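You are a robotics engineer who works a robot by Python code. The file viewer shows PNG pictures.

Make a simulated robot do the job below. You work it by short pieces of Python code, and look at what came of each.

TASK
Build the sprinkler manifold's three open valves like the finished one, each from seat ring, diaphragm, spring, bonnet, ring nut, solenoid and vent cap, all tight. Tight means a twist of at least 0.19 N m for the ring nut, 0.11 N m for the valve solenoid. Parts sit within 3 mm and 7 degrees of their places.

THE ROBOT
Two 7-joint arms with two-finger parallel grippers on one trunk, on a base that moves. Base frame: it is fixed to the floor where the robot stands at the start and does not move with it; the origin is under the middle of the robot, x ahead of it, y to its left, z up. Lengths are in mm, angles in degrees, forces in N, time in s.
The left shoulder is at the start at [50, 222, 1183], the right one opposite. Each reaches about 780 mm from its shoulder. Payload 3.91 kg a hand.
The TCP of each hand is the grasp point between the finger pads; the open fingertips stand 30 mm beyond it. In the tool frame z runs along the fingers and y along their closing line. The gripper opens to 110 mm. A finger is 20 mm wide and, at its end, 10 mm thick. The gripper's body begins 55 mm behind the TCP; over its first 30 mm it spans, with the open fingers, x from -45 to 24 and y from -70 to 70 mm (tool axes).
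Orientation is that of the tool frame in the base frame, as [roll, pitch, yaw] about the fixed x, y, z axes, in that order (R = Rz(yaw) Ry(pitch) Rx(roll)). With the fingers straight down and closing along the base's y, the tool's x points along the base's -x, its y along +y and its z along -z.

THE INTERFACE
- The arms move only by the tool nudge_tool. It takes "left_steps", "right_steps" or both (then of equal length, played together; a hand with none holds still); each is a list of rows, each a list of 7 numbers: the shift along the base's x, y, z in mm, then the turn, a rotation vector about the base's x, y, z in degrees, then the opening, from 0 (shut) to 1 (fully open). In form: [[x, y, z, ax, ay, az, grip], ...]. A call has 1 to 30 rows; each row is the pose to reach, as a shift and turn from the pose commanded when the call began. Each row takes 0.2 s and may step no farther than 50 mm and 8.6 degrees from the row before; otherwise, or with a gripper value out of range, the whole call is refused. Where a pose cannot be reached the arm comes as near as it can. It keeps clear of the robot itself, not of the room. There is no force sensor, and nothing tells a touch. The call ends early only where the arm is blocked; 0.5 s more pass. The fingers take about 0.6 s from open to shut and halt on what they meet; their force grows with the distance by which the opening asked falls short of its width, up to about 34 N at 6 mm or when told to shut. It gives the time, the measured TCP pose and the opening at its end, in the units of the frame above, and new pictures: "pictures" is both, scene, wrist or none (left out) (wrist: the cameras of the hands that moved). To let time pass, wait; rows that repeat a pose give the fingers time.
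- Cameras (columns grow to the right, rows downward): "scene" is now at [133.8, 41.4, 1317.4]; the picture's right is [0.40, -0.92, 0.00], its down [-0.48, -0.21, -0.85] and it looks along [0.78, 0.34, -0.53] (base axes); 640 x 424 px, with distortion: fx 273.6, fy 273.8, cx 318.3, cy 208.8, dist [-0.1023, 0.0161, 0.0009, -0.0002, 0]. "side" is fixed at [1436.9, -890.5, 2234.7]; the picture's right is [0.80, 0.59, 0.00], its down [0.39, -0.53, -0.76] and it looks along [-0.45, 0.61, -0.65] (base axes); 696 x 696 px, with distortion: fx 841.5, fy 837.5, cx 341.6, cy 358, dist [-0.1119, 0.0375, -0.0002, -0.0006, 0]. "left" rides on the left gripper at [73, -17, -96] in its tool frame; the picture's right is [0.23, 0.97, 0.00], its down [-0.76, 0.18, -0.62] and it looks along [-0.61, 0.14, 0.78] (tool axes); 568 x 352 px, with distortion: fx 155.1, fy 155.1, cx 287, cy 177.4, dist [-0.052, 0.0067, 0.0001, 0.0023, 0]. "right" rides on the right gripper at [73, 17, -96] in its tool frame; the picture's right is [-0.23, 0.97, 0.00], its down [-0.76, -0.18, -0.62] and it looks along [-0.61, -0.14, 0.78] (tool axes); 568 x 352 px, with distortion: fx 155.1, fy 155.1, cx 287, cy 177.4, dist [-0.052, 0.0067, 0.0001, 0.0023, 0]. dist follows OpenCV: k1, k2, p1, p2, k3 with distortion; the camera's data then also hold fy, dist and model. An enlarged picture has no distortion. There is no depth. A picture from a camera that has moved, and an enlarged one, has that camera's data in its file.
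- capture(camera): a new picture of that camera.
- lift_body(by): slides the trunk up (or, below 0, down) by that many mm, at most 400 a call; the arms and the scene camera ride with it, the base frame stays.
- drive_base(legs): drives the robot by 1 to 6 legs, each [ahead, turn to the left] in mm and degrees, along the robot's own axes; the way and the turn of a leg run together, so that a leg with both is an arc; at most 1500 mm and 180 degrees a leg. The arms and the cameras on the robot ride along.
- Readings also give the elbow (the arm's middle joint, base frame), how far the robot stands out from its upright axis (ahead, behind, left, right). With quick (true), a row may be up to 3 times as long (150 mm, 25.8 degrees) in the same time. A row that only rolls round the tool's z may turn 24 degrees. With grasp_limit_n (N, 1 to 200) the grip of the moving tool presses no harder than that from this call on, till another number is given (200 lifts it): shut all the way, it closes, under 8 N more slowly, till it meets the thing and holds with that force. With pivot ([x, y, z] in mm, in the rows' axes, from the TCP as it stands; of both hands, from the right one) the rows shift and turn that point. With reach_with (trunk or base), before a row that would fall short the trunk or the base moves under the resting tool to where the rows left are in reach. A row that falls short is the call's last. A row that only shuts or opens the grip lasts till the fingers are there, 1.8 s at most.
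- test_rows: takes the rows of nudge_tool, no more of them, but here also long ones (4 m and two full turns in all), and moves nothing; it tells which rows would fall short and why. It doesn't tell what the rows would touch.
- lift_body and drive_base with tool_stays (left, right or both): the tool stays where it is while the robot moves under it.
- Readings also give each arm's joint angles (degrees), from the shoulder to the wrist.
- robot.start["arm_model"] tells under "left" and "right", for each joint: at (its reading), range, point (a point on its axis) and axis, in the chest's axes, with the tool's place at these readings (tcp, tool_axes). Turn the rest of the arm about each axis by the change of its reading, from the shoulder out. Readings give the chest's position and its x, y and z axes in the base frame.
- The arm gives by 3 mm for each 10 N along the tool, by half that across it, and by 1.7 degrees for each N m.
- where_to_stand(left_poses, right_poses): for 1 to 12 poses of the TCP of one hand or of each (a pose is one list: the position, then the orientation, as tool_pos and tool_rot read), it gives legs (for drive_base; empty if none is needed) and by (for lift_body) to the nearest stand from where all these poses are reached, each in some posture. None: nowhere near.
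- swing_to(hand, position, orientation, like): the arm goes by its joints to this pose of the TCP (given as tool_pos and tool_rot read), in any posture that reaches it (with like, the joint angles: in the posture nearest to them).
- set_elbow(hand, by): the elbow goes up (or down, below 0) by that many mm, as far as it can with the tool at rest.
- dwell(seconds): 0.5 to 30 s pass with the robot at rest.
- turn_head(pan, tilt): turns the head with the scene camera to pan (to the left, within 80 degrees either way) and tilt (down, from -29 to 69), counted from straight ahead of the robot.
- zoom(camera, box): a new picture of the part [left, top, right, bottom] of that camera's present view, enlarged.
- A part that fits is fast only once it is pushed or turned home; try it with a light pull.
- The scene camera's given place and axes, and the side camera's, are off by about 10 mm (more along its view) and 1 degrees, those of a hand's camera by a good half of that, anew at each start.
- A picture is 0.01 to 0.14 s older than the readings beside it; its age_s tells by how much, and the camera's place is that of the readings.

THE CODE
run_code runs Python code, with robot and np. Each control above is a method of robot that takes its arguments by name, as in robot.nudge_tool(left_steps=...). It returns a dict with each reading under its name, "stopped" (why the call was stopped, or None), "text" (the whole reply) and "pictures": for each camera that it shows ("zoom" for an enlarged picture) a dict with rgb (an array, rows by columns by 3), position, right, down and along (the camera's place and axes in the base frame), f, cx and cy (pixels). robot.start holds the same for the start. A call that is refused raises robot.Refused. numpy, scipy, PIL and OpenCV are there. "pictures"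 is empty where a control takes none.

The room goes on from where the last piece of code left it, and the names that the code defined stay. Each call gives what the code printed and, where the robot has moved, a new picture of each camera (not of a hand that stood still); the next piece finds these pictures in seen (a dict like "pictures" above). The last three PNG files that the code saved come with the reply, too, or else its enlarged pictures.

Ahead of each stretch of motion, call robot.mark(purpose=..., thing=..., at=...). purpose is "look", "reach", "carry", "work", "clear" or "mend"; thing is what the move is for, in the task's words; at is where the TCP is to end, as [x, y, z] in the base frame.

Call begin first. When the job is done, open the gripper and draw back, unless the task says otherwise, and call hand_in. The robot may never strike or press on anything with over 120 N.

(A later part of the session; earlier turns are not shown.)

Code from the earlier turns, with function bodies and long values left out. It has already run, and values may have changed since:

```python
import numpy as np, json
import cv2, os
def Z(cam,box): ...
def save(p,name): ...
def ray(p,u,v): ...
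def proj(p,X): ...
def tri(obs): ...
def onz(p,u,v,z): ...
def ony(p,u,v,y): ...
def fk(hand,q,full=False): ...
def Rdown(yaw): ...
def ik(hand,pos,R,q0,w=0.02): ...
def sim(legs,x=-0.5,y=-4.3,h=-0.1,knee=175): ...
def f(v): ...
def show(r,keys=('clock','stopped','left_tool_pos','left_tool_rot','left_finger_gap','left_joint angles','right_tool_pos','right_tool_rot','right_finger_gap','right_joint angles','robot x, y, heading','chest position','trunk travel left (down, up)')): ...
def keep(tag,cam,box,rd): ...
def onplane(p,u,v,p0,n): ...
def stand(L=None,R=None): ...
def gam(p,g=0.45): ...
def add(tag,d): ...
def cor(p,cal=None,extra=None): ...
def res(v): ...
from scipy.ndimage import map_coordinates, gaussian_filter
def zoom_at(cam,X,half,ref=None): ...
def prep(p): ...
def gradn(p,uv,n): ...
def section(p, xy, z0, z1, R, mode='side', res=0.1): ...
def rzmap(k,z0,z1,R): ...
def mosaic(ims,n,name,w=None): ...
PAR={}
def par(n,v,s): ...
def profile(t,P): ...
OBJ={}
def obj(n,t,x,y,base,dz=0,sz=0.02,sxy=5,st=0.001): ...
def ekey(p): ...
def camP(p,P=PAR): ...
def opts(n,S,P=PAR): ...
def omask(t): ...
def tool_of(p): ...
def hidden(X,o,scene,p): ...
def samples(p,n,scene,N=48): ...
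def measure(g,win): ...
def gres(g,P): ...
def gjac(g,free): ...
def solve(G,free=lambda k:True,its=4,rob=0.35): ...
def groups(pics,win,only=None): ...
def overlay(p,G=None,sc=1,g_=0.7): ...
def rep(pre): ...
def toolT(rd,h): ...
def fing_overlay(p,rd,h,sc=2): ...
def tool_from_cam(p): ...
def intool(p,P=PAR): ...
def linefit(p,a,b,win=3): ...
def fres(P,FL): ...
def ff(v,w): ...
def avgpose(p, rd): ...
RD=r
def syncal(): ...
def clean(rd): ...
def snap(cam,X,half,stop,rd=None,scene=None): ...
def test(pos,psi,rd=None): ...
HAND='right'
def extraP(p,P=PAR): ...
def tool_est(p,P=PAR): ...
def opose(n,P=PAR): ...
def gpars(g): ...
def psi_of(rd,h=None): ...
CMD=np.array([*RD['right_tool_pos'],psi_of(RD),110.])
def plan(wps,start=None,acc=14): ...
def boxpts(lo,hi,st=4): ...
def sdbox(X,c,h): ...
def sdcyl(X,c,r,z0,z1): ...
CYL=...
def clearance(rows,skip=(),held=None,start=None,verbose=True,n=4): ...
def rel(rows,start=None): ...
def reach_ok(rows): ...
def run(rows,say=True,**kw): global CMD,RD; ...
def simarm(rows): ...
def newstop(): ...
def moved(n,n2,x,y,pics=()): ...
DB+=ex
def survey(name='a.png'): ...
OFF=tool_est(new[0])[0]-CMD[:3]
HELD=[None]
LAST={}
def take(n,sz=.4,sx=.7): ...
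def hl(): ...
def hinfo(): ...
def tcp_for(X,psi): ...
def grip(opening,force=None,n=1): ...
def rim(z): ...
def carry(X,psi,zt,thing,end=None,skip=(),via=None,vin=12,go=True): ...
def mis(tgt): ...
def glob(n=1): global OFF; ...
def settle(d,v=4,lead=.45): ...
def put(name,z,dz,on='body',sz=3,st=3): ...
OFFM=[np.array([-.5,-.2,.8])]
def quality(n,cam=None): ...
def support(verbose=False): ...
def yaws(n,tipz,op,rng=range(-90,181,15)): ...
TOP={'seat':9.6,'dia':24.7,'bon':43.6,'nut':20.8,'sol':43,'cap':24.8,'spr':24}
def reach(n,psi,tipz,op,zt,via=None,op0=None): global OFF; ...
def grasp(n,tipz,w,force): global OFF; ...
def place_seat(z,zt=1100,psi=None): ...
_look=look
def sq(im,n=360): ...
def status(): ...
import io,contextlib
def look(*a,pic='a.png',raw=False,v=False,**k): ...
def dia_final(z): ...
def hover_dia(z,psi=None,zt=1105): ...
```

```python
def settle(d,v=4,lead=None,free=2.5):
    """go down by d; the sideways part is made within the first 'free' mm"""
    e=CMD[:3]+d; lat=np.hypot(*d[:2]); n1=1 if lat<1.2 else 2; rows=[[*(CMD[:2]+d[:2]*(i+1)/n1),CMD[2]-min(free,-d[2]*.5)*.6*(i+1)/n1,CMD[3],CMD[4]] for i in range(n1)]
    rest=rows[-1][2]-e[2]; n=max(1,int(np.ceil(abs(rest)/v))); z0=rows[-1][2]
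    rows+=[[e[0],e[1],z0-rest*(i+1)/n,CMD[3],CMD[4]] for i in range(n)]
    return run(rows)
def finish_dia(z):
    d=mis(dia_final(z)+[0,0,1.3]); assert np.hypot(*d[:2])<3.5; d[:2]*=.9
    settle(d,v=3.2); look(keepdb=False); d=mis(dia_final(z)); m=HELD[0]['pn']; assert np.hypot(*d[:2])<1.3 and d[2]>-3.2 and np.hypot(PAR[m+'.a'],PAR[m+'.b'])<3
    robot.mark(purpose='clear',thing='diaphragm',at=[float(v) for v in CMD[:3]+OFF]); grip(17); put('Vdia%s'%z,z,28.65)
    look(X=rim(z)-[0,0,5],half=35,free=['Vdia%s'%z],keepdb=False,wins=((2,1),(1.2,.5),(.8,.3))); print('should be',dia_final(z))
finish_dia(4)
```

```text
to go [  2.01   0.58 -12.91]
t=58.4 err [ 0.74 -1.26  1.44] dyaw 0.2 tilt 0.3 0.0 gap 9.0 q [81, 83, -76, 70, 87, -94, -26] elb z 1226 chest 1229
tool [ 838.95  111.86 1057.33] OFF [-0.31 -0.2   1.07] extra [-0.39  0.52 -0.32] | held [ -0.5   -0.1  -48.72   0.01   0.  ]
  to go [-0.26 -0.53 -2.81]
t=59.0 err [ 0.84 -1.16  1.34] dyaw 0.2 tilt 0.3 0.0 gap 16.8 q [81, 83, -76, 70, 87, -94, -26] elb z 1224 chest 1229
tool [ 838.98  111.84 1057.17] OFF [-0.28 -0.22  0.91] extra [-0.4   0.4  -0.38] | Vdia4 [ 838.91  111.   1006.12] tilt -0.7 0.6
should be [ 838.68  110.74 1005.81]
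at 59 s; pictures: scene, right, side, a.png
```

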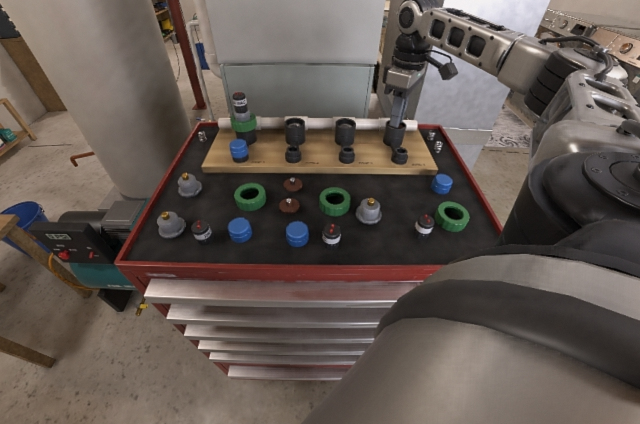

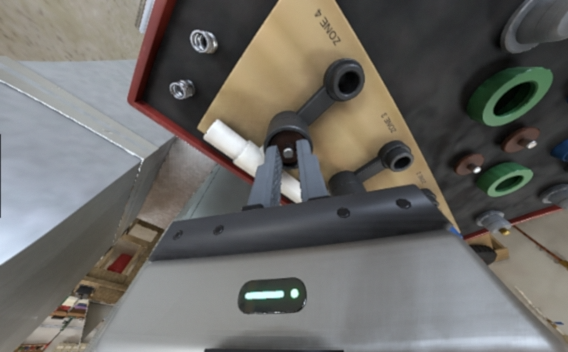

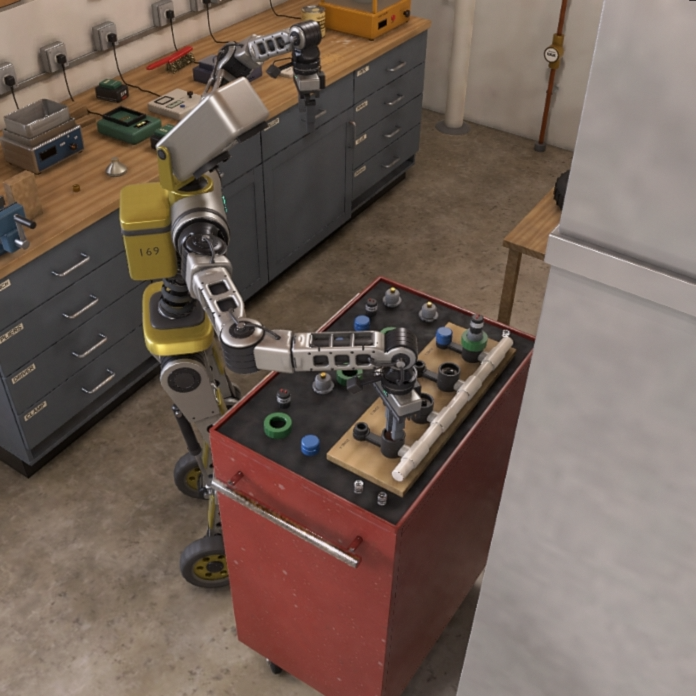

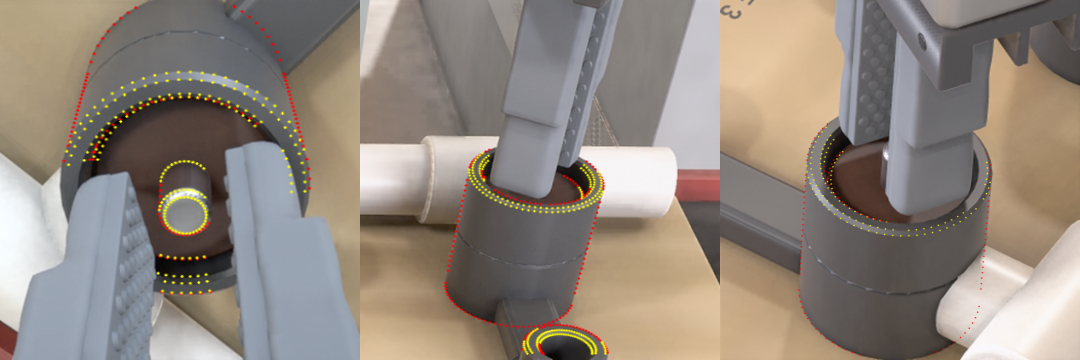

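```python
_carry=carry
def carry(*a,**k):
    global OFF
    if k.get('go',True): OFF=OFFM[0].copy()
    return _carry(*a,**k)
OFFM[0]=np.array([.1,.1,.8]); support()
reach('diaA',25,18.4,24,1095)
grasp('diaA',18.4,9.2,12)
hover_dia(3); finish_dia(3)
os.replace('a.png','b.png'); support()
reach('diaB',15,18.4,24,1095)
grasp('diaB',18.4,9.2,12)
hover_dia(2); finish_dia(2)
```

```text
doubtful {} unseen []
rows 11 clear: [('diaA', 11.5), ('Vdia4', 11.5), ('body4', 17.1), ('pipe', 26.3)]
t=61.8 err [1.81 2.44 3.33] dyaw 0.1 tilt 0.1 0.2 gap 22.8 q [76, 65, -77, 114, 85, -93, 71] elb z 1205 chest 1235
tool [ 615.09  337.39 1025.59] OFF [0.9  1.82 2.33] extra [-0.87 -0.66 -0.81] | diaA [614.32 335.66 959.37] tilt 0.0 0.0
rows 3 clear: [('diaB', 27.5), ('nutA', 29.5), ('nutB', 32.6), ('capB', 40.6)]
t=64.0 err [0.5  1.77 2.32] dyaw 0.1 tilt 0.1 0.2 gap 9.1 q [74, 65, -78, 114, 83, -90, 71] elb z 1197 chest 1235
held at [ -0.   -0.  -48.4] gap 9.1
rows 10 clear: [('pipe', 16.0), ('capB', 36.5), ('diaB', 36.9), ('nutA', 39.5)]
t=66.7 err [0.62 0.05 1.26] dyaw 0.1 tilt 0.2 0.2 gap 8.9 q [78, 68, -69, 68, 82, -98, 21] elb z 1224 chest 1239
tool [ 832.31  227.46 1069.56] OFF [-0.47 -0.39  0.92] extra [-0.83 -0.5   0.36] | held [  0.74   0.05 -47.51  -0.43  -0.26]
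  to go [  0.04   0.72 -16.25]
  to go [  0.04   0.72 -14.95]
t=68.2 err [ 0.29 -0.4   2.11] dyaw 0.1 tilt 0.1 0.2 gap 8.9 q [77, 68, -69, 68, 82, -96, 21] elb z 1216 chest 1239
tool [ 832.43  227.28 1055.06] OFF [-0.38 -1.22  1.38] extra [-0.31 -0.18 -0.28] | held [  1.16  -0.08 -48.52   0.12   0.12]
  to go [-0.53  0.77 -0.75]
t=68.8 err [-0.21 -0.2   2.31] dyaw 0.1 tilt 0.1 0.1 gap 16.8 q [77, 68, -69, 68, 82, -96, 21] elb z 1215 chest 1239
tool [ 831.85  227.57 1055.21] OFF [-0.97 -0.92  1.53] extra [-0.44 -0.1  -0.34] | Vdia3 [ 833.73  228.15 1006.15] tilt 0.3 0.5
should be [ 833.12  228.47 1005.8 ]
doubtful {'Vdia3': 0.55} unseen []
rows 9 clear: [('Vdia3', 7.0), ('diaB', 10.9), ('body3', 12.4), ('Vseat3', 24.6)]
t=71.3 err [-0.91 -2.64 -0.81] dyaw 0.3 tilt 0.0 0.1 gap 23.9 q [69, 64, -68, 103, 82, -94, 68] elb z 1196 chest 1241
tool [ 673.25  332.7  1021.96] OFF [-1.06 -2.24 -0.86] extra [-0.44  0.41 -0.05] | diaB [674.69 335.54 959.37] tilt 0.0 0.0
rows 2 clear: [('nutA', 34.6), ('board', 34.7), ('nutB', 44.6), ('vent2', 48.4)]
t=73.5 err [-0.56  0.41  1.51] dyaw -0.1 tilt -0.1 0.2 gap 8.6 q [67, 64, -69, 102, 80, -92, 69] elb z 1188 chest 1241
held at [ -0.   -0.  -48.4] gap 8.6
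rows 8 clear: [('pipe', 15.4), ('board', 38.4), ('vent2', 42.2), ('sol0', 44.9)]
t=75.9 err [ 0.39 -2.13 -0.47] dyaw -0.1 tilt -0.1 0.2 gap 8.6 q [82, 48, -69, 54, 76, -99, 36] elb z 1220 chest 1244
tool [ 828.65  345.18 1068.35] OFF [ 1.04 -1.25 -0.92] extra [-0.12  0.21 -0.38] | held [  0.34  -0.22 -48.95  -0.69   0.19]
  to go [ -1.63   1.04 -13.6 ]
  to go [ -1.63   1.04 -12.3 ]
t=77.4 err [ 1.15 -0.97  7.12] dyaw -0.2 tilt -0.2 0.6 gap 8.7 q [81, 49, -68, 55, 76, -98, 37] elb z 1217 chest 1244
tool [ 826.54  346.04 1064.21] OFF [ 0.39 -1.33  7.23] extra [ 0.03  0.02 -0.12] | held [  0.15   0.33 -48.79   0.59   0.91]
  to go [ 0.53 -0.5  -9.62]
Traceback (most recent call last):
  File "code36", line 14, in <module>
    hover_dia(2); finish_dia(2)
                  ~~~~~~~~~~^^^
  File "code35", line 10, in finish_dia
    settle(d,v=3.2); look(keepdb=False); d=mis(dia_final(z)); m=HELD[0]['pn']; assert np.hypot(*d[:2])<1.3 and d[2]>-3.2 and np.hypot(PAR[m+'.a'],PAR[m+'.b'])<3
                                                                                      ^^^^^^^^^^^^^^^^^^^^^^^^^^^^^^^^^^^^^^^^^^^^^^^^^^^^^^^^^^^^^^^^^^^^^^^^^^
AssertionError
at 77 s; pictures: scene, right, side, b.png, a.png
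```

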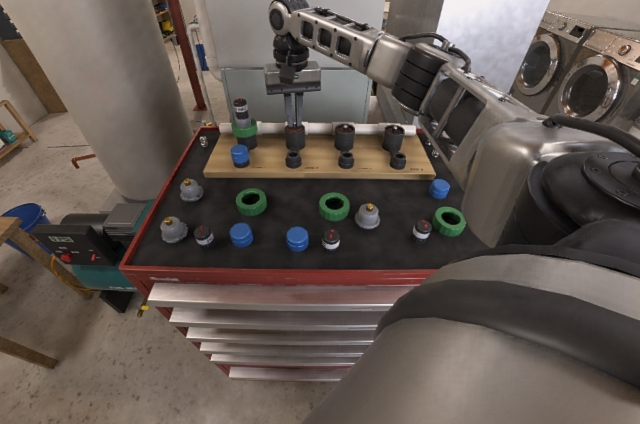

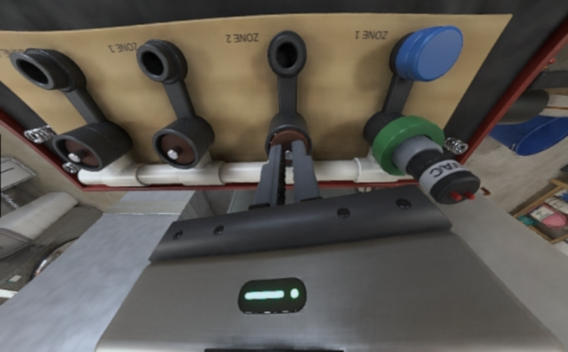

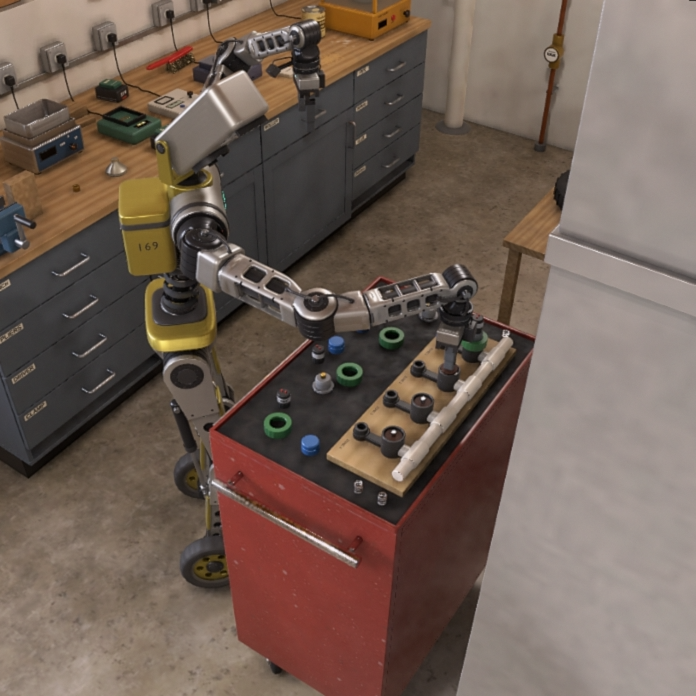

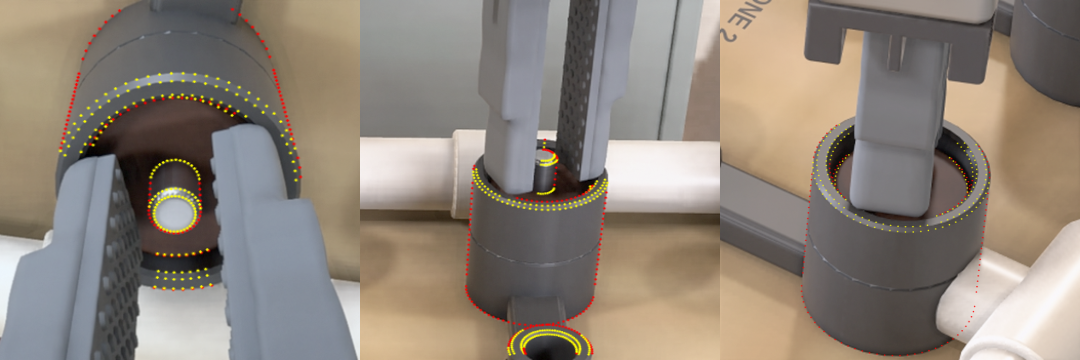

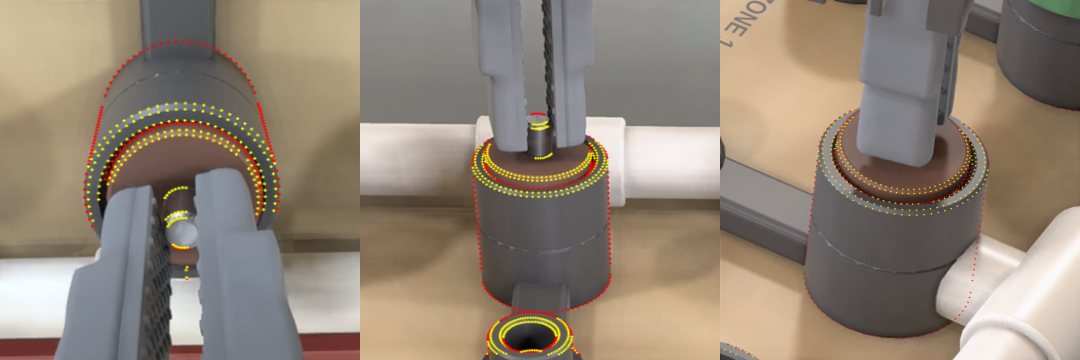

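```python
st=LAST['ps'][0]['stop']
ps=[snap(c,rim(2),28,st) for c in('right','scene','side')]
mosaic([sq(gam(p,.5),460) for p in ps],3,'a.png')
```

```text
at 77 s; pictures: a.png
```

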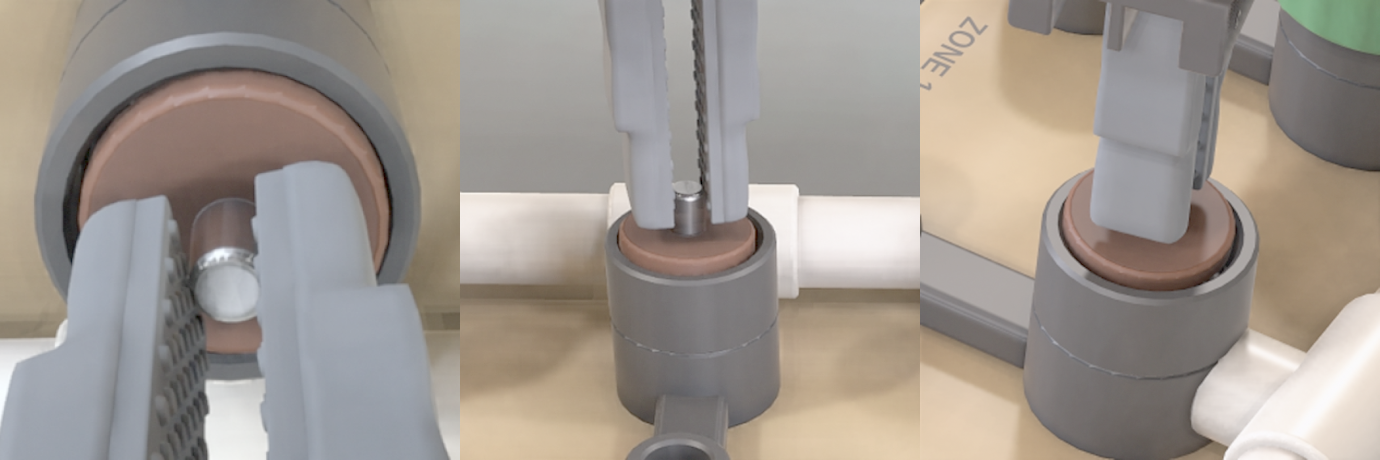

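```python
robot.mark(purpose='mend',thing='diaphragm',at=[float(v) for v in tcp_for(dia_final(2)+[0,0,1.3],CMD[3])+OFF])
w=CMD.copy(); run([w+[0,0,5,0,0],w+[.2,-.5,9,0,0]])
look(keepdb=False,v=True); d=mis(dia_final(2))
```

```text
t=78.8 err [-0.65  0.23  0.72] dyaw -0.1 tilt 0.0 0.1 gap 8.7 q [81, 49, -68, 56, 76, -99, 37] elb z 1217 chest 1244
tool [ 824.73  346.06 1066.24] OFF [-1.62 -0.81  0.26] extra [-0.16 -0.54 -0.17] | held [ -0.02   0.37 -48.7    0.94   1.3 ]
  fit ri/body2:0.22(68) ri/hdia6s4:0.30(52) sc/body2:0.22(112) sc/body3:0.28(24) sc/body1:0.20(21) sc/nut0:0.25(22) sc/hdia6s4:0.31(67) si/body2:0.19(97) si/Vseat2:0.27(11) si/hdia6s4:0.24(59)
  to go [  2.84  -0.23 -11.74]
at 79 s; pictures: scene, side, a.png
```

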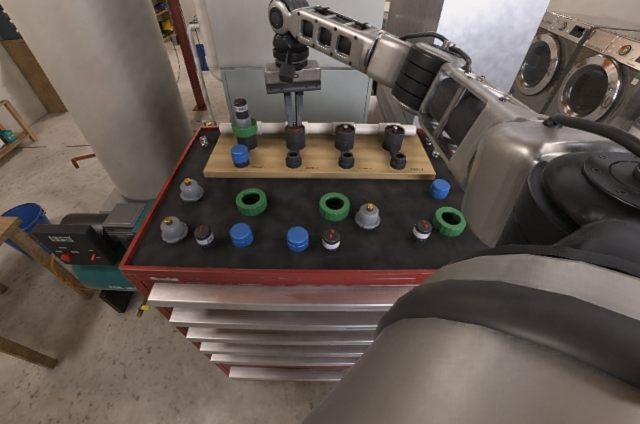

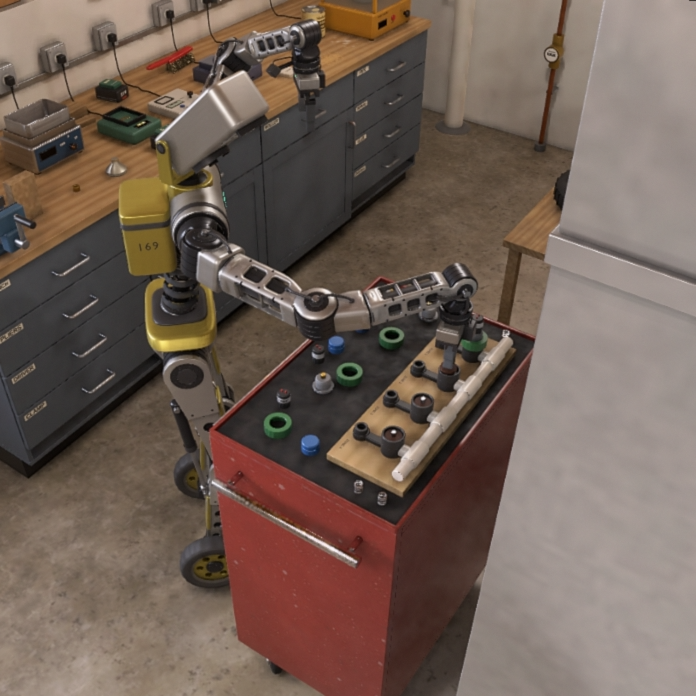

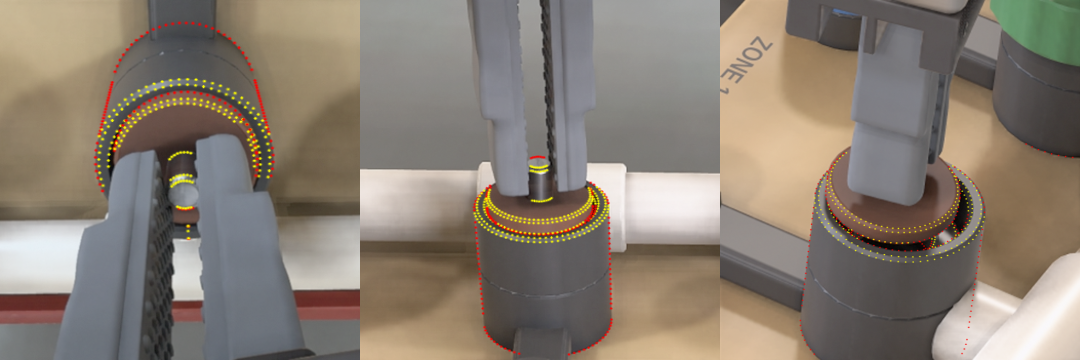

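```python
w=CMD.copy(); run([w+[1.3,-.1,.3,0,0],w+[2.5,-.2,0,0,0]])
look(keepdb=False); d=mis(dia_final(2))
if np.hypot(*d[:2])<1.2: finish_dia(2)
```

```text
t=79.5 err [-1.45 -1.47  1.52] dyaw -0.1 tilt 0.0 0.1 gap 8.7 q [81, 49, -68, 55, 76, -99, 36] elb z 1218 chest 1244
tool [ 827.37  345.34 1066.42] OFF [-1.48 -1.33  0.44] extra [-0.22 -0.18 -0.54] | held [ -0.03   0.31 -49.04   0.96   1.36]
  to go [  0.19   0.5  -11.57]
  to go [  0.19   0.5  -10.27]
t=80.5 err [ 0.18 -1.11  0.8 ] dyaw -0.1 tilt 0.0 0.1 gap 8.7 q [80, 49, -68, 54, 76, -98, 36] elb z 1218 chest 1244
tool [ 828.27  345.17 1056.67] OFF [-0.74 -1.94  0.97] extra [-0.52 -0.48 -0.23] | held [  0.01   0.04 -48.65  -0.02   0.33]
  to go [-0.85  0.97 -2.22]
t=81.1 err [ 0.18 -2.11  0.4 ] dyaw -0.1 tilt -0.1 0.2 gap 16.8 q [80, 49, -68, 55, 76, -97, 36] elb z 1215 chest 1244
tool [ 828.41  344.61 1055.28] OFF [-0.61 -2.51 -0.42] extra [-0.88  0.49 -0.23] | Vdia2 [ 827.84  345.81 1006.16] tilt 0.1 0.2
should be [ 827.53  346.19 1005.81]
at 81 s; pictures: scene, right, side, a.png
```

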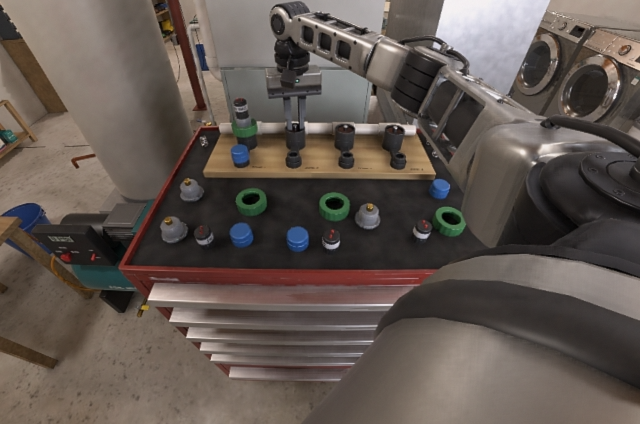

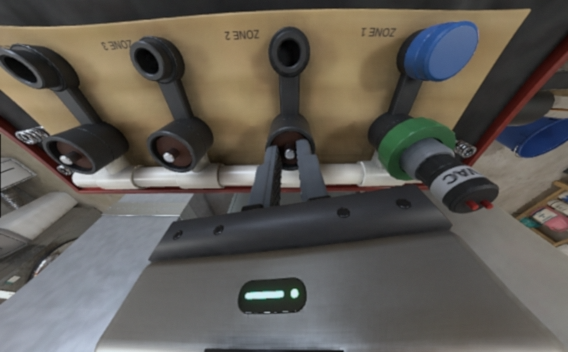

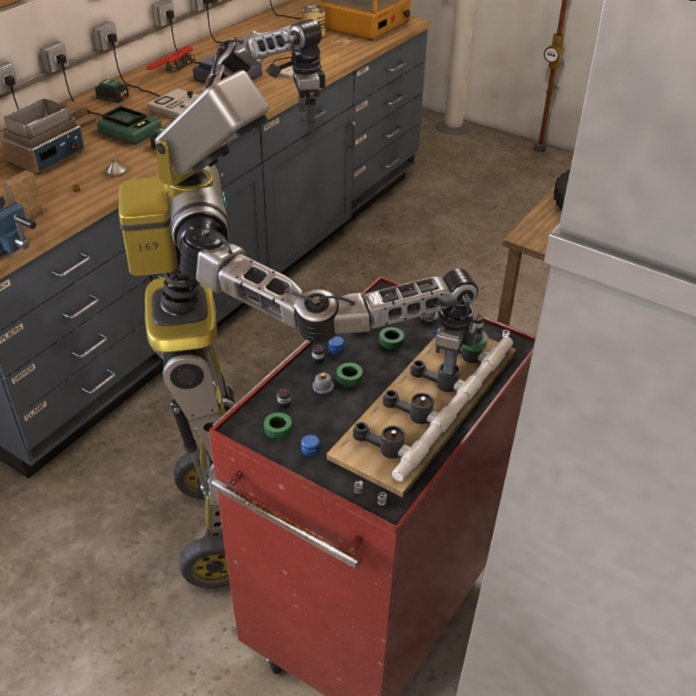

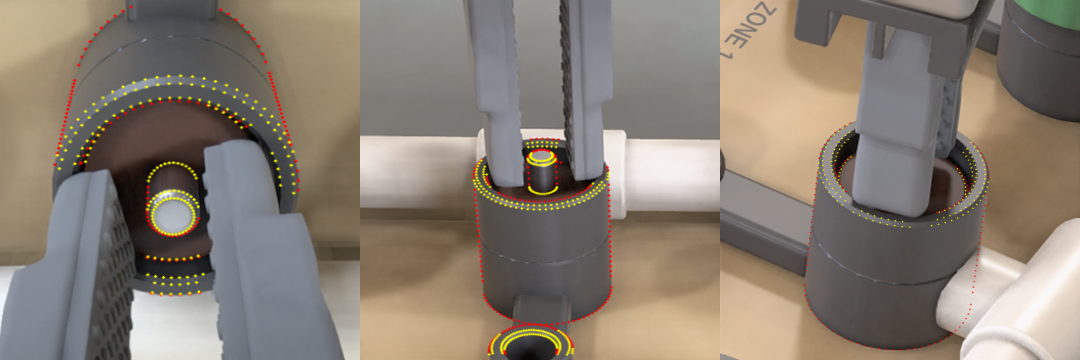

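```python
glob(1); support()
def spr_score(ps,c,r=9.5,h=23):
    s=0
    for p in ps:
        q=camP(p); an=np.linspace(0,2*np.pi,40,endpoint=False); ring=lambda r,z:np.stack([c[0]+r*np.cos(an),c[1]+r*np.sin(an),0*an+c[2]+z],-1)
        uv=proj(q,np.vstack([ring(r,.8),ring(r,h-.8),ring(r-1,0),ring(r-1,h)])); H=cv2.convexHull(uv.astype(np.float32))[:,0].astype(float); k=q['f']/((c-q['position'])@q['along'])
        L=np.r_[0,np.cumsum(np.linalg.norm(np.diff(np.vstack([H,H[:1]]),axis=0),axis=1))]; t=np.linspace(0,L[-1],240,endpoint=False); B=np.stack([np.interp(t,L,np.r_[H[:,i],H[0,i]]) for i in(0,1)],-1)
        T_=np.roll(B,-2,0)-np.roll(B,2,0); T_/=np.linalg.norm(T_,axis=1)[:,None]; N=np.stack([T_[:,1],-T_[:,0]],-1); N*=np.sign(((B-B.mean(0))*N).sum(1))[:,None]
        if 'tex' not in p:
            g=np.sqrt(np.asarray(p['rgb'],float).mean(-1)/255); p['tex']=g
        f=lambda d:map_coordinates(p['tex'],[(B+d*k*N)[:,1],(B+d*k*N)[:,0]],order=1,mode='nearest')
        o=f(.9); s+=np.mean(np.minimum(abs(f(-.35)-o),.2)+np.minimum(abs(f(-.8)-o),.2)-2*np.minimum(abs(f(.3)-o),.2))
    return s
from scipy.optimize import minimize
def fit_spr(n,ps,dims=False,fz=False):
    c=opose(n)[0]; best=max(((spr_score(ps,c+[a,b,0],PAR['spr.r'],PAR['spr.h']),a,b) for a in np.arange(-4,4.1,1) for b in np.arange(-4,4.1,1)))
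    f=lambda v:-spr_score(ps,c+[v[0],v[1],v[2] if fz else 0],*((v[3],v[4]) if dims else (PAR['spr.r'],PAR['spr.h'])))
    x0=np.array([best[1],best[2],0,PAR['spr.r'],PAR['spr.h']]); s=minimize(f,x0,method='Nelder-Mead',options=dict(initial_simplex=np.vstack([x0,x0+.7*np.eye(5)]),xatol=.02,fatol=1e-4))
    PAR[n+'.x']+=s.x[0];PAR[n+'.y']+=s.x[1]
    if fz: PAR[n+'.z']+=s.x[2]
    print(n,opose(n)[0],'shift',s.x[:3],'r,h',s.x[3:],'score %.2f'%(-s.fun/len(ps))); return s.x
st=newstop(); ims=[]
look(keepdb=False,pic=None); st=LAST['ps'][0]['stop']
for n in('spr2','spr3','spr1'):
    ps=[snap('side',opose(n)[0]+[0,0,12],25,st)] if n!='spr1' else []
    old=[p for p in DB if p['cam']!='side' and n in p['scene'] and p['stop'] in('p0','p1','p2','p3') and (lambda uv:20<uv[0]<p['rgb'].shape[1]-20 and 20<uv[1]<p['rgb'].shape[0]-20)(proj(camP(p),opose(n)[0]+[0,0,12])[0]) and not hidden(np.array([opose(n)[0]+[0,0,12]]),camP(p)['position'],[],p)[0]]
    ps+=old; x=fit_spr(n,ps,dims=True)
    for p in ps[:3]:
        uv=proj(camP(p),opose(n)[0]+[0,0,12])[0]; k=camP(p)['f']/((opose(n)[0]-camP(p)['position'])@p['along']); sc=10/k
        im=overlay(p,sc=sc); ims.append(cv2.getRectSubPix(im,(400,400),tuple((uv+.5)*sc-.5))[::1,::1])
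mosaic([cv2.resize(i,(300,300),interpolation=cv2.INTER_AREA) for i in ims],3,'a.png')
yaws('spr2',11,32,range(-60,121,15)); yaws('spr3',11,32,range(-60,121,15))
```

```text
right. {'0': -0.78, '1': 3.19, '2': -2.32, '3': -0.19, '4': -0.29, '5': 0.03}
doubtful {'Vdia2': 0.36} unseen []
tool [ 828.63  344.57 1055.35] OFF [-0.39 -2.54 -0.35] extra [-0.67  0.46 -0.17]
spr2 [837.92  -5.16 959.5 ] shift [ 3.23 -3.59  2.26] r,h [ 8.31 22.48] score 0.23
spr3 [891.36  -1.46 959.5 ] shift [ 3.06 -4.09  1.81] r,h [ 8.29 22.07] score 0.22
spr1 [844.59 587.3  959.5 ] shift [ 0.22 -2.69  1.85] r,h [ 8.18 22.58] score 0.25
spr2 {-60: 12, -45: 8, -30: 6, -15: 5, 0: 6, 15: 5, 30: 5, 45: 7, 60: 10, 75: 15, 90: 18, 105: 17, 120: 12}
spr3 {-60: 11, -45: 7, -30: 5, -15: 4, 0: 5, 15: 4, 30: 4, 45: 6, 60: 9, 75: 14, 90: 15, 105: 14, 120: 11}
at 81 s; pictures: a.png
```

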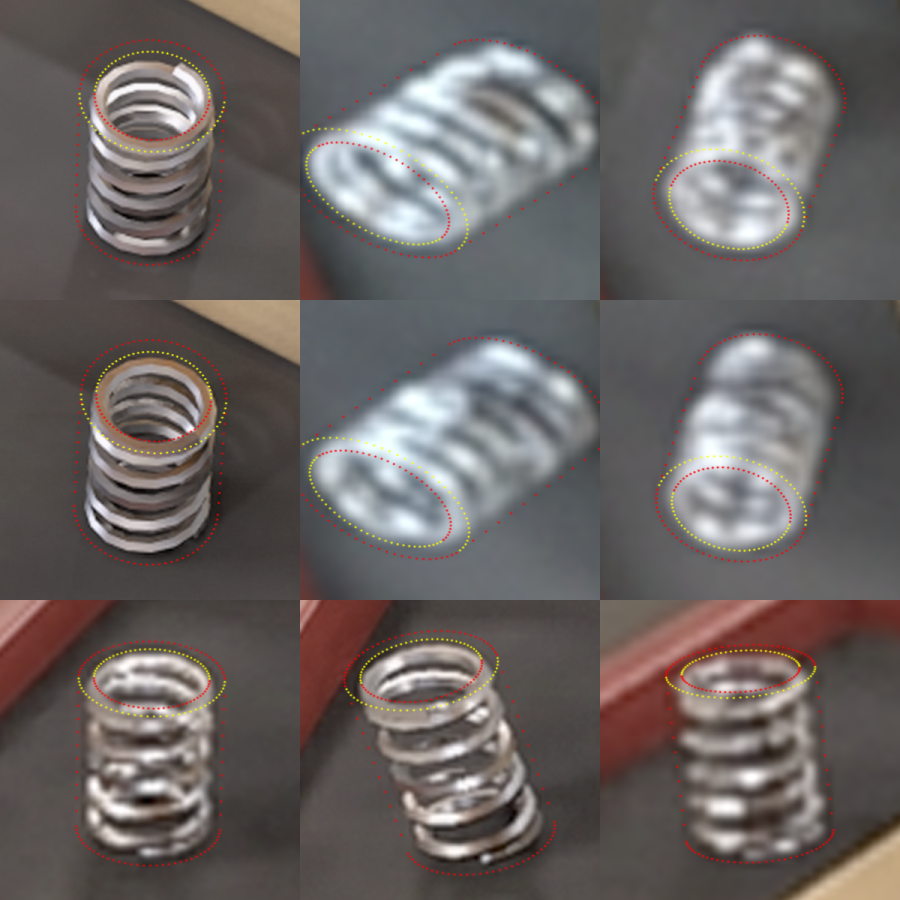

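```python
par('spr.r',8.25,.005);par('spr.h',22.3,.005); CYL['spr']=[(8.4,0,22.5)]; TOP['spr']=22.3
_profile=profile
def profile(t,P):
    if t!='spr': return _profile(t,P)
    r,h=P['spr.r'],P['spr.h']; return np.array([(r-2.1,.6),(r-1.5,0),(r-.6,0),(r,.6),(r,h-.6),(r-.6,h),(r-1.5,h),(r-2.1,h-.6)])
def groups(pics,win,only=None):
    G=[]
    for p in pics:
        q=camP(p)
        for n in p['scene']:
            if only and n not in only: continue
            c=opose(n)[0]+[0,0,15]; zc=(c-q['position'])@q['along']
            if zc<20 or (OBJ[n]['t']=='spr' and q['f']/zc<2.5): continue
            uv=proj(q,c)[0]; H,W=p['rgb'].shape[:2]; mg=25*q['f']/zc
            if not(-mg<uv[0]<W+mg and -mg<uv[1]<H+mg): continue
            g=samples(p,n,p['scene'])
            if g and OBJ[n]['t']=='spr':
                m=(g['W']>.5)&(g['S'][:,1]==0)
                if m.sum()<6: continue
                for k in('S','W','uv','N'): g[k]=g[k][m]
            if g: measure(g,win);G.append(g)
    return G
for n in('spr1','spr2','spr3'):
    for k in'xy': par(n+'.'+k,PAR[n+'.'+k],.5)
def spr_final(z): return opose('Vdia%s'%z)[0]+[0,0,PAR['dia.z2']]
def do_spr_pick(n,psi,zt=1100):
    reach(n,psi,10,30,zt); c=opose(n)[0]; look(X=c+[0,0,12],free=[n],wins=((1.5,.8),(.8,.3))); q=quality(n); print(q); assert q[0]<.5 and q[1]>10
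    grasp(n,10,16,10); look(X=c+[0,0,12],half=40,wins=((1.5,.8),(.8,.3))); os.replace('a.png','b.png')
def hover_spr(z,psi,zt=1105):
    carry(spr_final(z)+[0,0,12.2+4.5],psi,zt,'spring',end=spr_final(z)+[0,0,1],skip=['Vdia%s'%z,'Vseat%s'%z]); look(half=40,wins=((1.5,.8),(1,.4),(.7,.3))); return mis(spr_final(z))
do_spr_pick('spr2',75)
hover_spr(3,60)
```

```text
rows 13 clear: [('Vdia2', 9.4), ('spr2', 11.3), ('body2', 14.9), ('spr3', 20.4)]
t=84.3 err [ 0.7  -0.18  1.03] dyaw -0.1 tilt -0.2 0.0 gap 29.9 q [63, 93, -72, 63, 95, -83, -57] elb z 1253 chest 1244
tool [ 839.19   -4.45 1021.2 ] OFF [1.19 0.47 0.03] extra [-0.5   0.28  0.07] | spr2 [838.19  -5.4  959.5 ] tilt 0.0 0.0
(np.float64(0.23743252848697294), np.float64(57.427666024762715), np.float64(64.0))
rows 3 clear: [('board', 16.1), ('rimR', 17.9), ('spr3', 18.5), ('pipe', 41.3)]
t=86.7 err [-0.03  0.72  1.53] dyaw -0.1 tilt -0.2 0.1 gap 16.2 q [61, 92, -74, 63, 97, -79, -57] elb z 1246 chest 1244
held at [  0.  -0. -40.] gap 16.2
tool [ 837.64   -4.55 1000.36] OFF [0.01 0.97 1.2 ] extra [-0.38  0.45 -0.08] | held [  0.29   0.28 -40.39  -0.18  -0.77]
rows 10 clear: [('body3', 10.0), ('pipe', 29.1), ('Vdia4', 33.7), ('board', 33.9)]
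t=89.6 err [-0.5  -0.8   0.81] dyaw 0.0 tilt -0.3 0.2 gap 16.2 q [76, 68, -64, 68, 81, -100, -14] elb z 1222 chest 1244
tool [ 832.8   227.16 1075.66] OFF [-1.1  -0.84  0.27] extra [-0.19  0.74  0.3 ] | held [ -0.71   0.09 -40.37  -0.31  -0.17]
  to go [  1.45   1.37 -16.36]
at 90 s; pictures: scene, right, side, b.png, a.png
```

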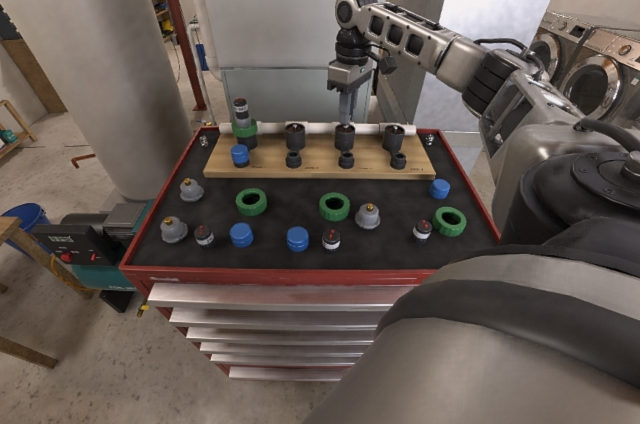

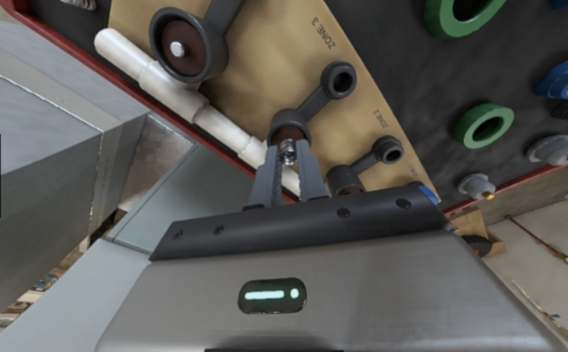

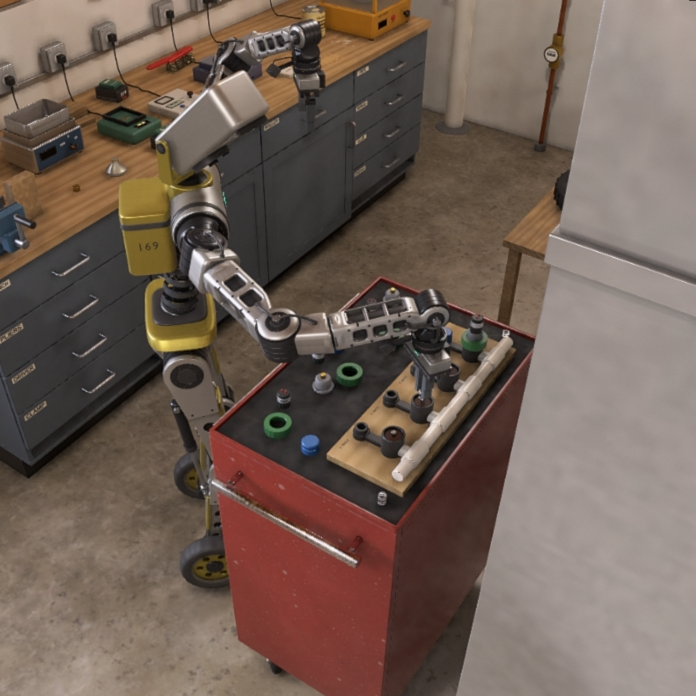

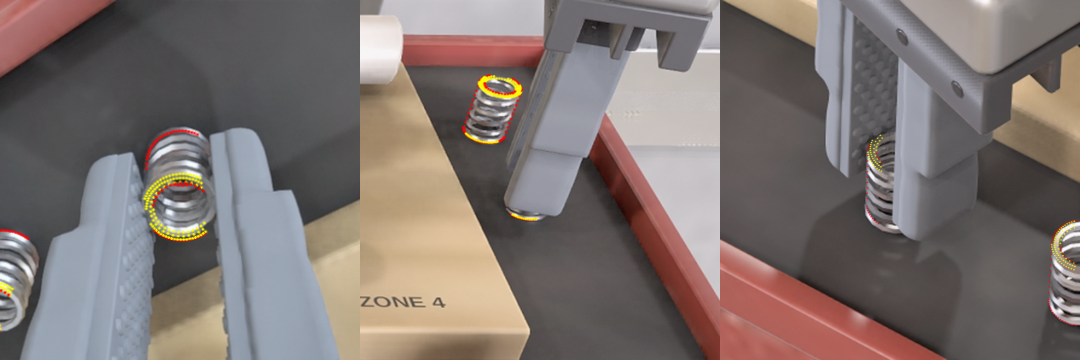

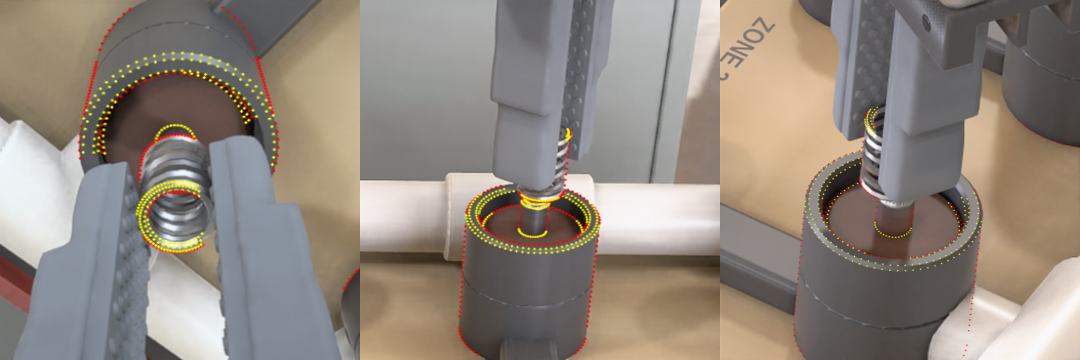

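```python
def finish_spr(z):
    d=mis(spr_final(z)+[0,0,1.0]); assert np.hypot(*d[:2])<3.5; d[:2]*=.85
    settle(d,v=3.5,free=3.5); look(keepdb=False,half=40,wins=((1.5,.8),(1,.4),(.7,.3))); d=mis(spr_final(z)); m=HELD[0]['pn']; assert np.hypot(*d[:2])<1.8 and d[2]>-3.2 and np.hypot(PAR[m+'.a'],PAR[m+'.b'])<4
    robot.mark(purpose='clear',thing='spring',at=[float(v) for v in CMD[:3]+OFF]); grip(26); put('Vspr%s'%z,z,41.2,sz=1.5,st=2)
    look(X=rim(z)+[0,0,3],half=35,free=['Vspr%s'%z],keepdb=False,wins=((2,1),(1.2,.5),(.8,.3))); print('should be',spr_final(z))
finish_spr(3)
```

```text
to go [  1.45   1.37 -15.36]
t=91.3 err [ 0.86 -1.57  0.97] dyaw 0.1 tilt -0.3 0.1 gap 16.2 q [74, 67, -65, 67, 80, -98, -15] elb z 1216 chest 1244
tool [ 835.51  228.21 1060.72] OFF [ 0.38 -0.96  0.7 ] extra [0.   0.59 0.5 ] | held [ -0.73   0.09 -40.38  -0.16  -0.36]
  to go [-1.21  0.34 -1.42]
t=91.8 err [ 0.86 -1.47  0.47] dyaw 0.0 tilt -0.1 -0.3 gap 26.1 q [74, 67, -65, 67, 80, -98, -14] elb z 1218 chest 1244
tool [ 835.47  228.31 1060.11] OFF [ 0.33 -0.86  0.08] extra [-0.14  0.25  0.16] | Vspr3 [ 833.98  228.73 1018.54] tilt 2.0 -1.1
should be [ 833.73  228.15 1018.92]
at 92 s; pictures: scene, right, side, a.png
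```

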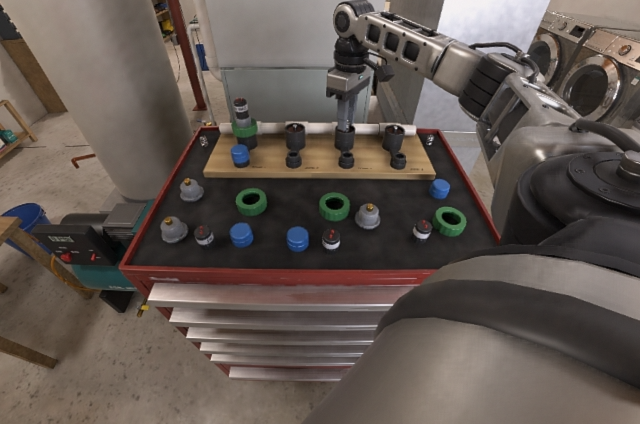

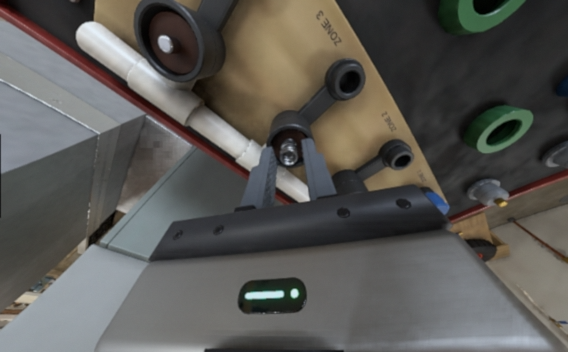

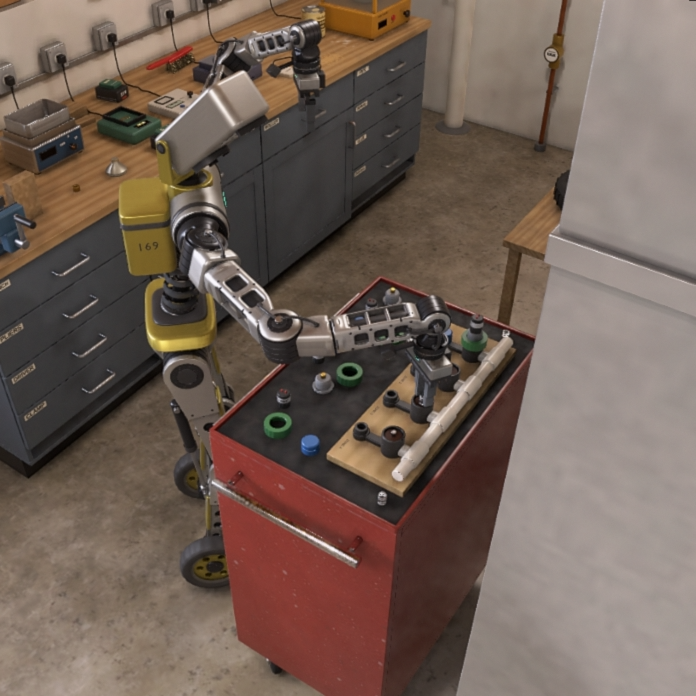

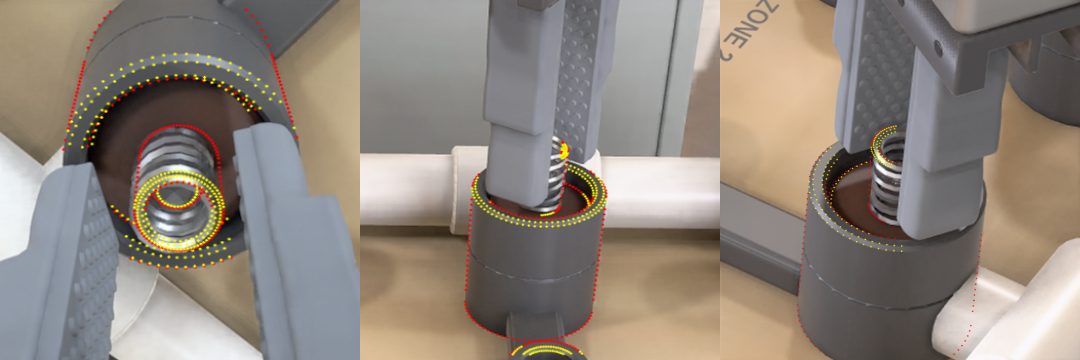

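```python
OFFM[0]=np.array([0,-.3,.7])
def aim(X,k=.6):
    """shift that takes the held part's bottom to X; the arm's small sway is only partly carried over"""
    d=mis(X); return d+(1-k)*(OFF-OFFM[0])
def finish_spr(z):
    d=aim(spr_final(z)+[0,0,1.0]); assert np.hypot(*d[:2])<3.5
    settle(d,v=4,free=3.5); look(keepdb=False,half=40,wins=((1.5,.8),(1,.4),(.7,.3))); d=mis(spr_final(z)); m=HELD[0]['pn']; assert np.hypot(*d[:2])<1.8 and d[2]>-3.2 and np.hypot(PAR[m+'.a'],PAR[m+'.b'])<4
    robot.mark(purpose='clear',thing='spring',at=[float(v) for v in CMD[:3]+OFF]); grip(26); put('Vspr%s'%z,z,41.2,sz=1.5,st=2)
    look(X=rim(z)+[0,0,3],half=35,free=['Vspr%s'%z],keepdb=False,wins=((2,1),(1.2,.5),(.8,.3))); print('should be',spr_final(z))
support()
do_spr_pick('spr3',70,zt=1110); os.remove('b.png')
hover_spr(4,60); os.replace('a.png','b.png')
q=quality(LAST['inst']); print(q); assert q[0]<.45
finish_spr(4)
```

```text
doubtful {'Vspr3': 0.36} unseen []
rows 11 clear: [('Vspr3', 4.7), ('spr3', 11.2), ('Vdia3', 14.8), ('board', 18.5)]
t=94.9 err [-0.16  0.06  1.1 ] dyaw 0.1 tilt -0.1 -0.2 gap 29.8 q [75, 78, -74, 36, 87, -88, -64] elb z 1221 chest 1238
tool [ 891.45   -0.91 1022.06] OFF [0.09 0.25 0.96] extra [-0.05  0.27  0.35] | spr3 [891.61  -1.58 959.5 ] tilt 0.0 0.0
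(np.float64(0.2632913692881737), np.float64(61.362012028643406), np.float64(64.0))
rows 3 clear: [('board', 13.0), ('rimB', 14.5), ('rimR', 17.5), ('pipe', 34.6)]
t=97.9 err [-0.16 -1.74  0.53] dyaw 0.1 tilt -0.1 -0.2 gap 16.8 q [71, 77, -74, 34, 90, -85, -65] elb z 1214 chest 1238
held at [ -0.  -0. -40.] gap 16.8
tool [891.37  -4.   999.05] OFF [-0.2  -2.44  0.39] extra [ 0.3  -0.1   0.17] | held [  1.03   0.22 -39.68  -0.47  -0.38]
rows 8 clear: [('body4', 9.9), ('pipe', 28.7), ('board', 30.8), ('rimR', 37.7)]
t=100.3 err [ 1.21 -0.29  0.43] dyaw -0.2 tilt 0.0 0.1 gap 16.8 q [77, 83, -69, 70, 86, -97, -26] elb z 1234 chest 1238
tool [ 839.73  109.72 1075.01] OFF [ 1.14 -0.57  0.44] extra [ 0.14 -0.25 -0.09] | held [  1.19   0.29 -40.    -0.35  -0.1 ]
  to go [ -1.24   0.02 -16.13]
(np.float64(0.23547101579847304), np.float64(40.765147221255845), np.float64(41.0))
  to go [ -1.24   0.02 -15.13]
t=101.8 err [-0.7  -0.41  1.56] dyaw -0.2 tilt 0.1 0.1 gap 16.5 q [75, 84, -70, 71, 87, -94, -25] elb z 1230 chest 1238
tool [ 837.11  110.54 1060.81] OFF [-0.7   0.33  1.47] extra [-0.19  0.1   0.29] | held [  0.96   0.26 -39.74  -0.52   0.25]
  to go [ 1.49 -0.59 -2.18]
t=102.4 err [-0.7  -0.21  1.46] dyaw -0.2 tilt 0.1 0.1 gap 26.6 q [75, 84, -70, 71, 87, -94, -25] elb z 1233 chest 1238
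tool [ 837.16  110.7  1060.62] OFF [-0.65  0.49  1.28] extra [-0.17  0.1   0.21] | Vspr4 [ 838.62  111.55 1018.69] tilt 0.2 -1.4
should be [ 838.91  111.   1018.89]
at 102 s; pictures: scene, right, side, b.png, a.png
```

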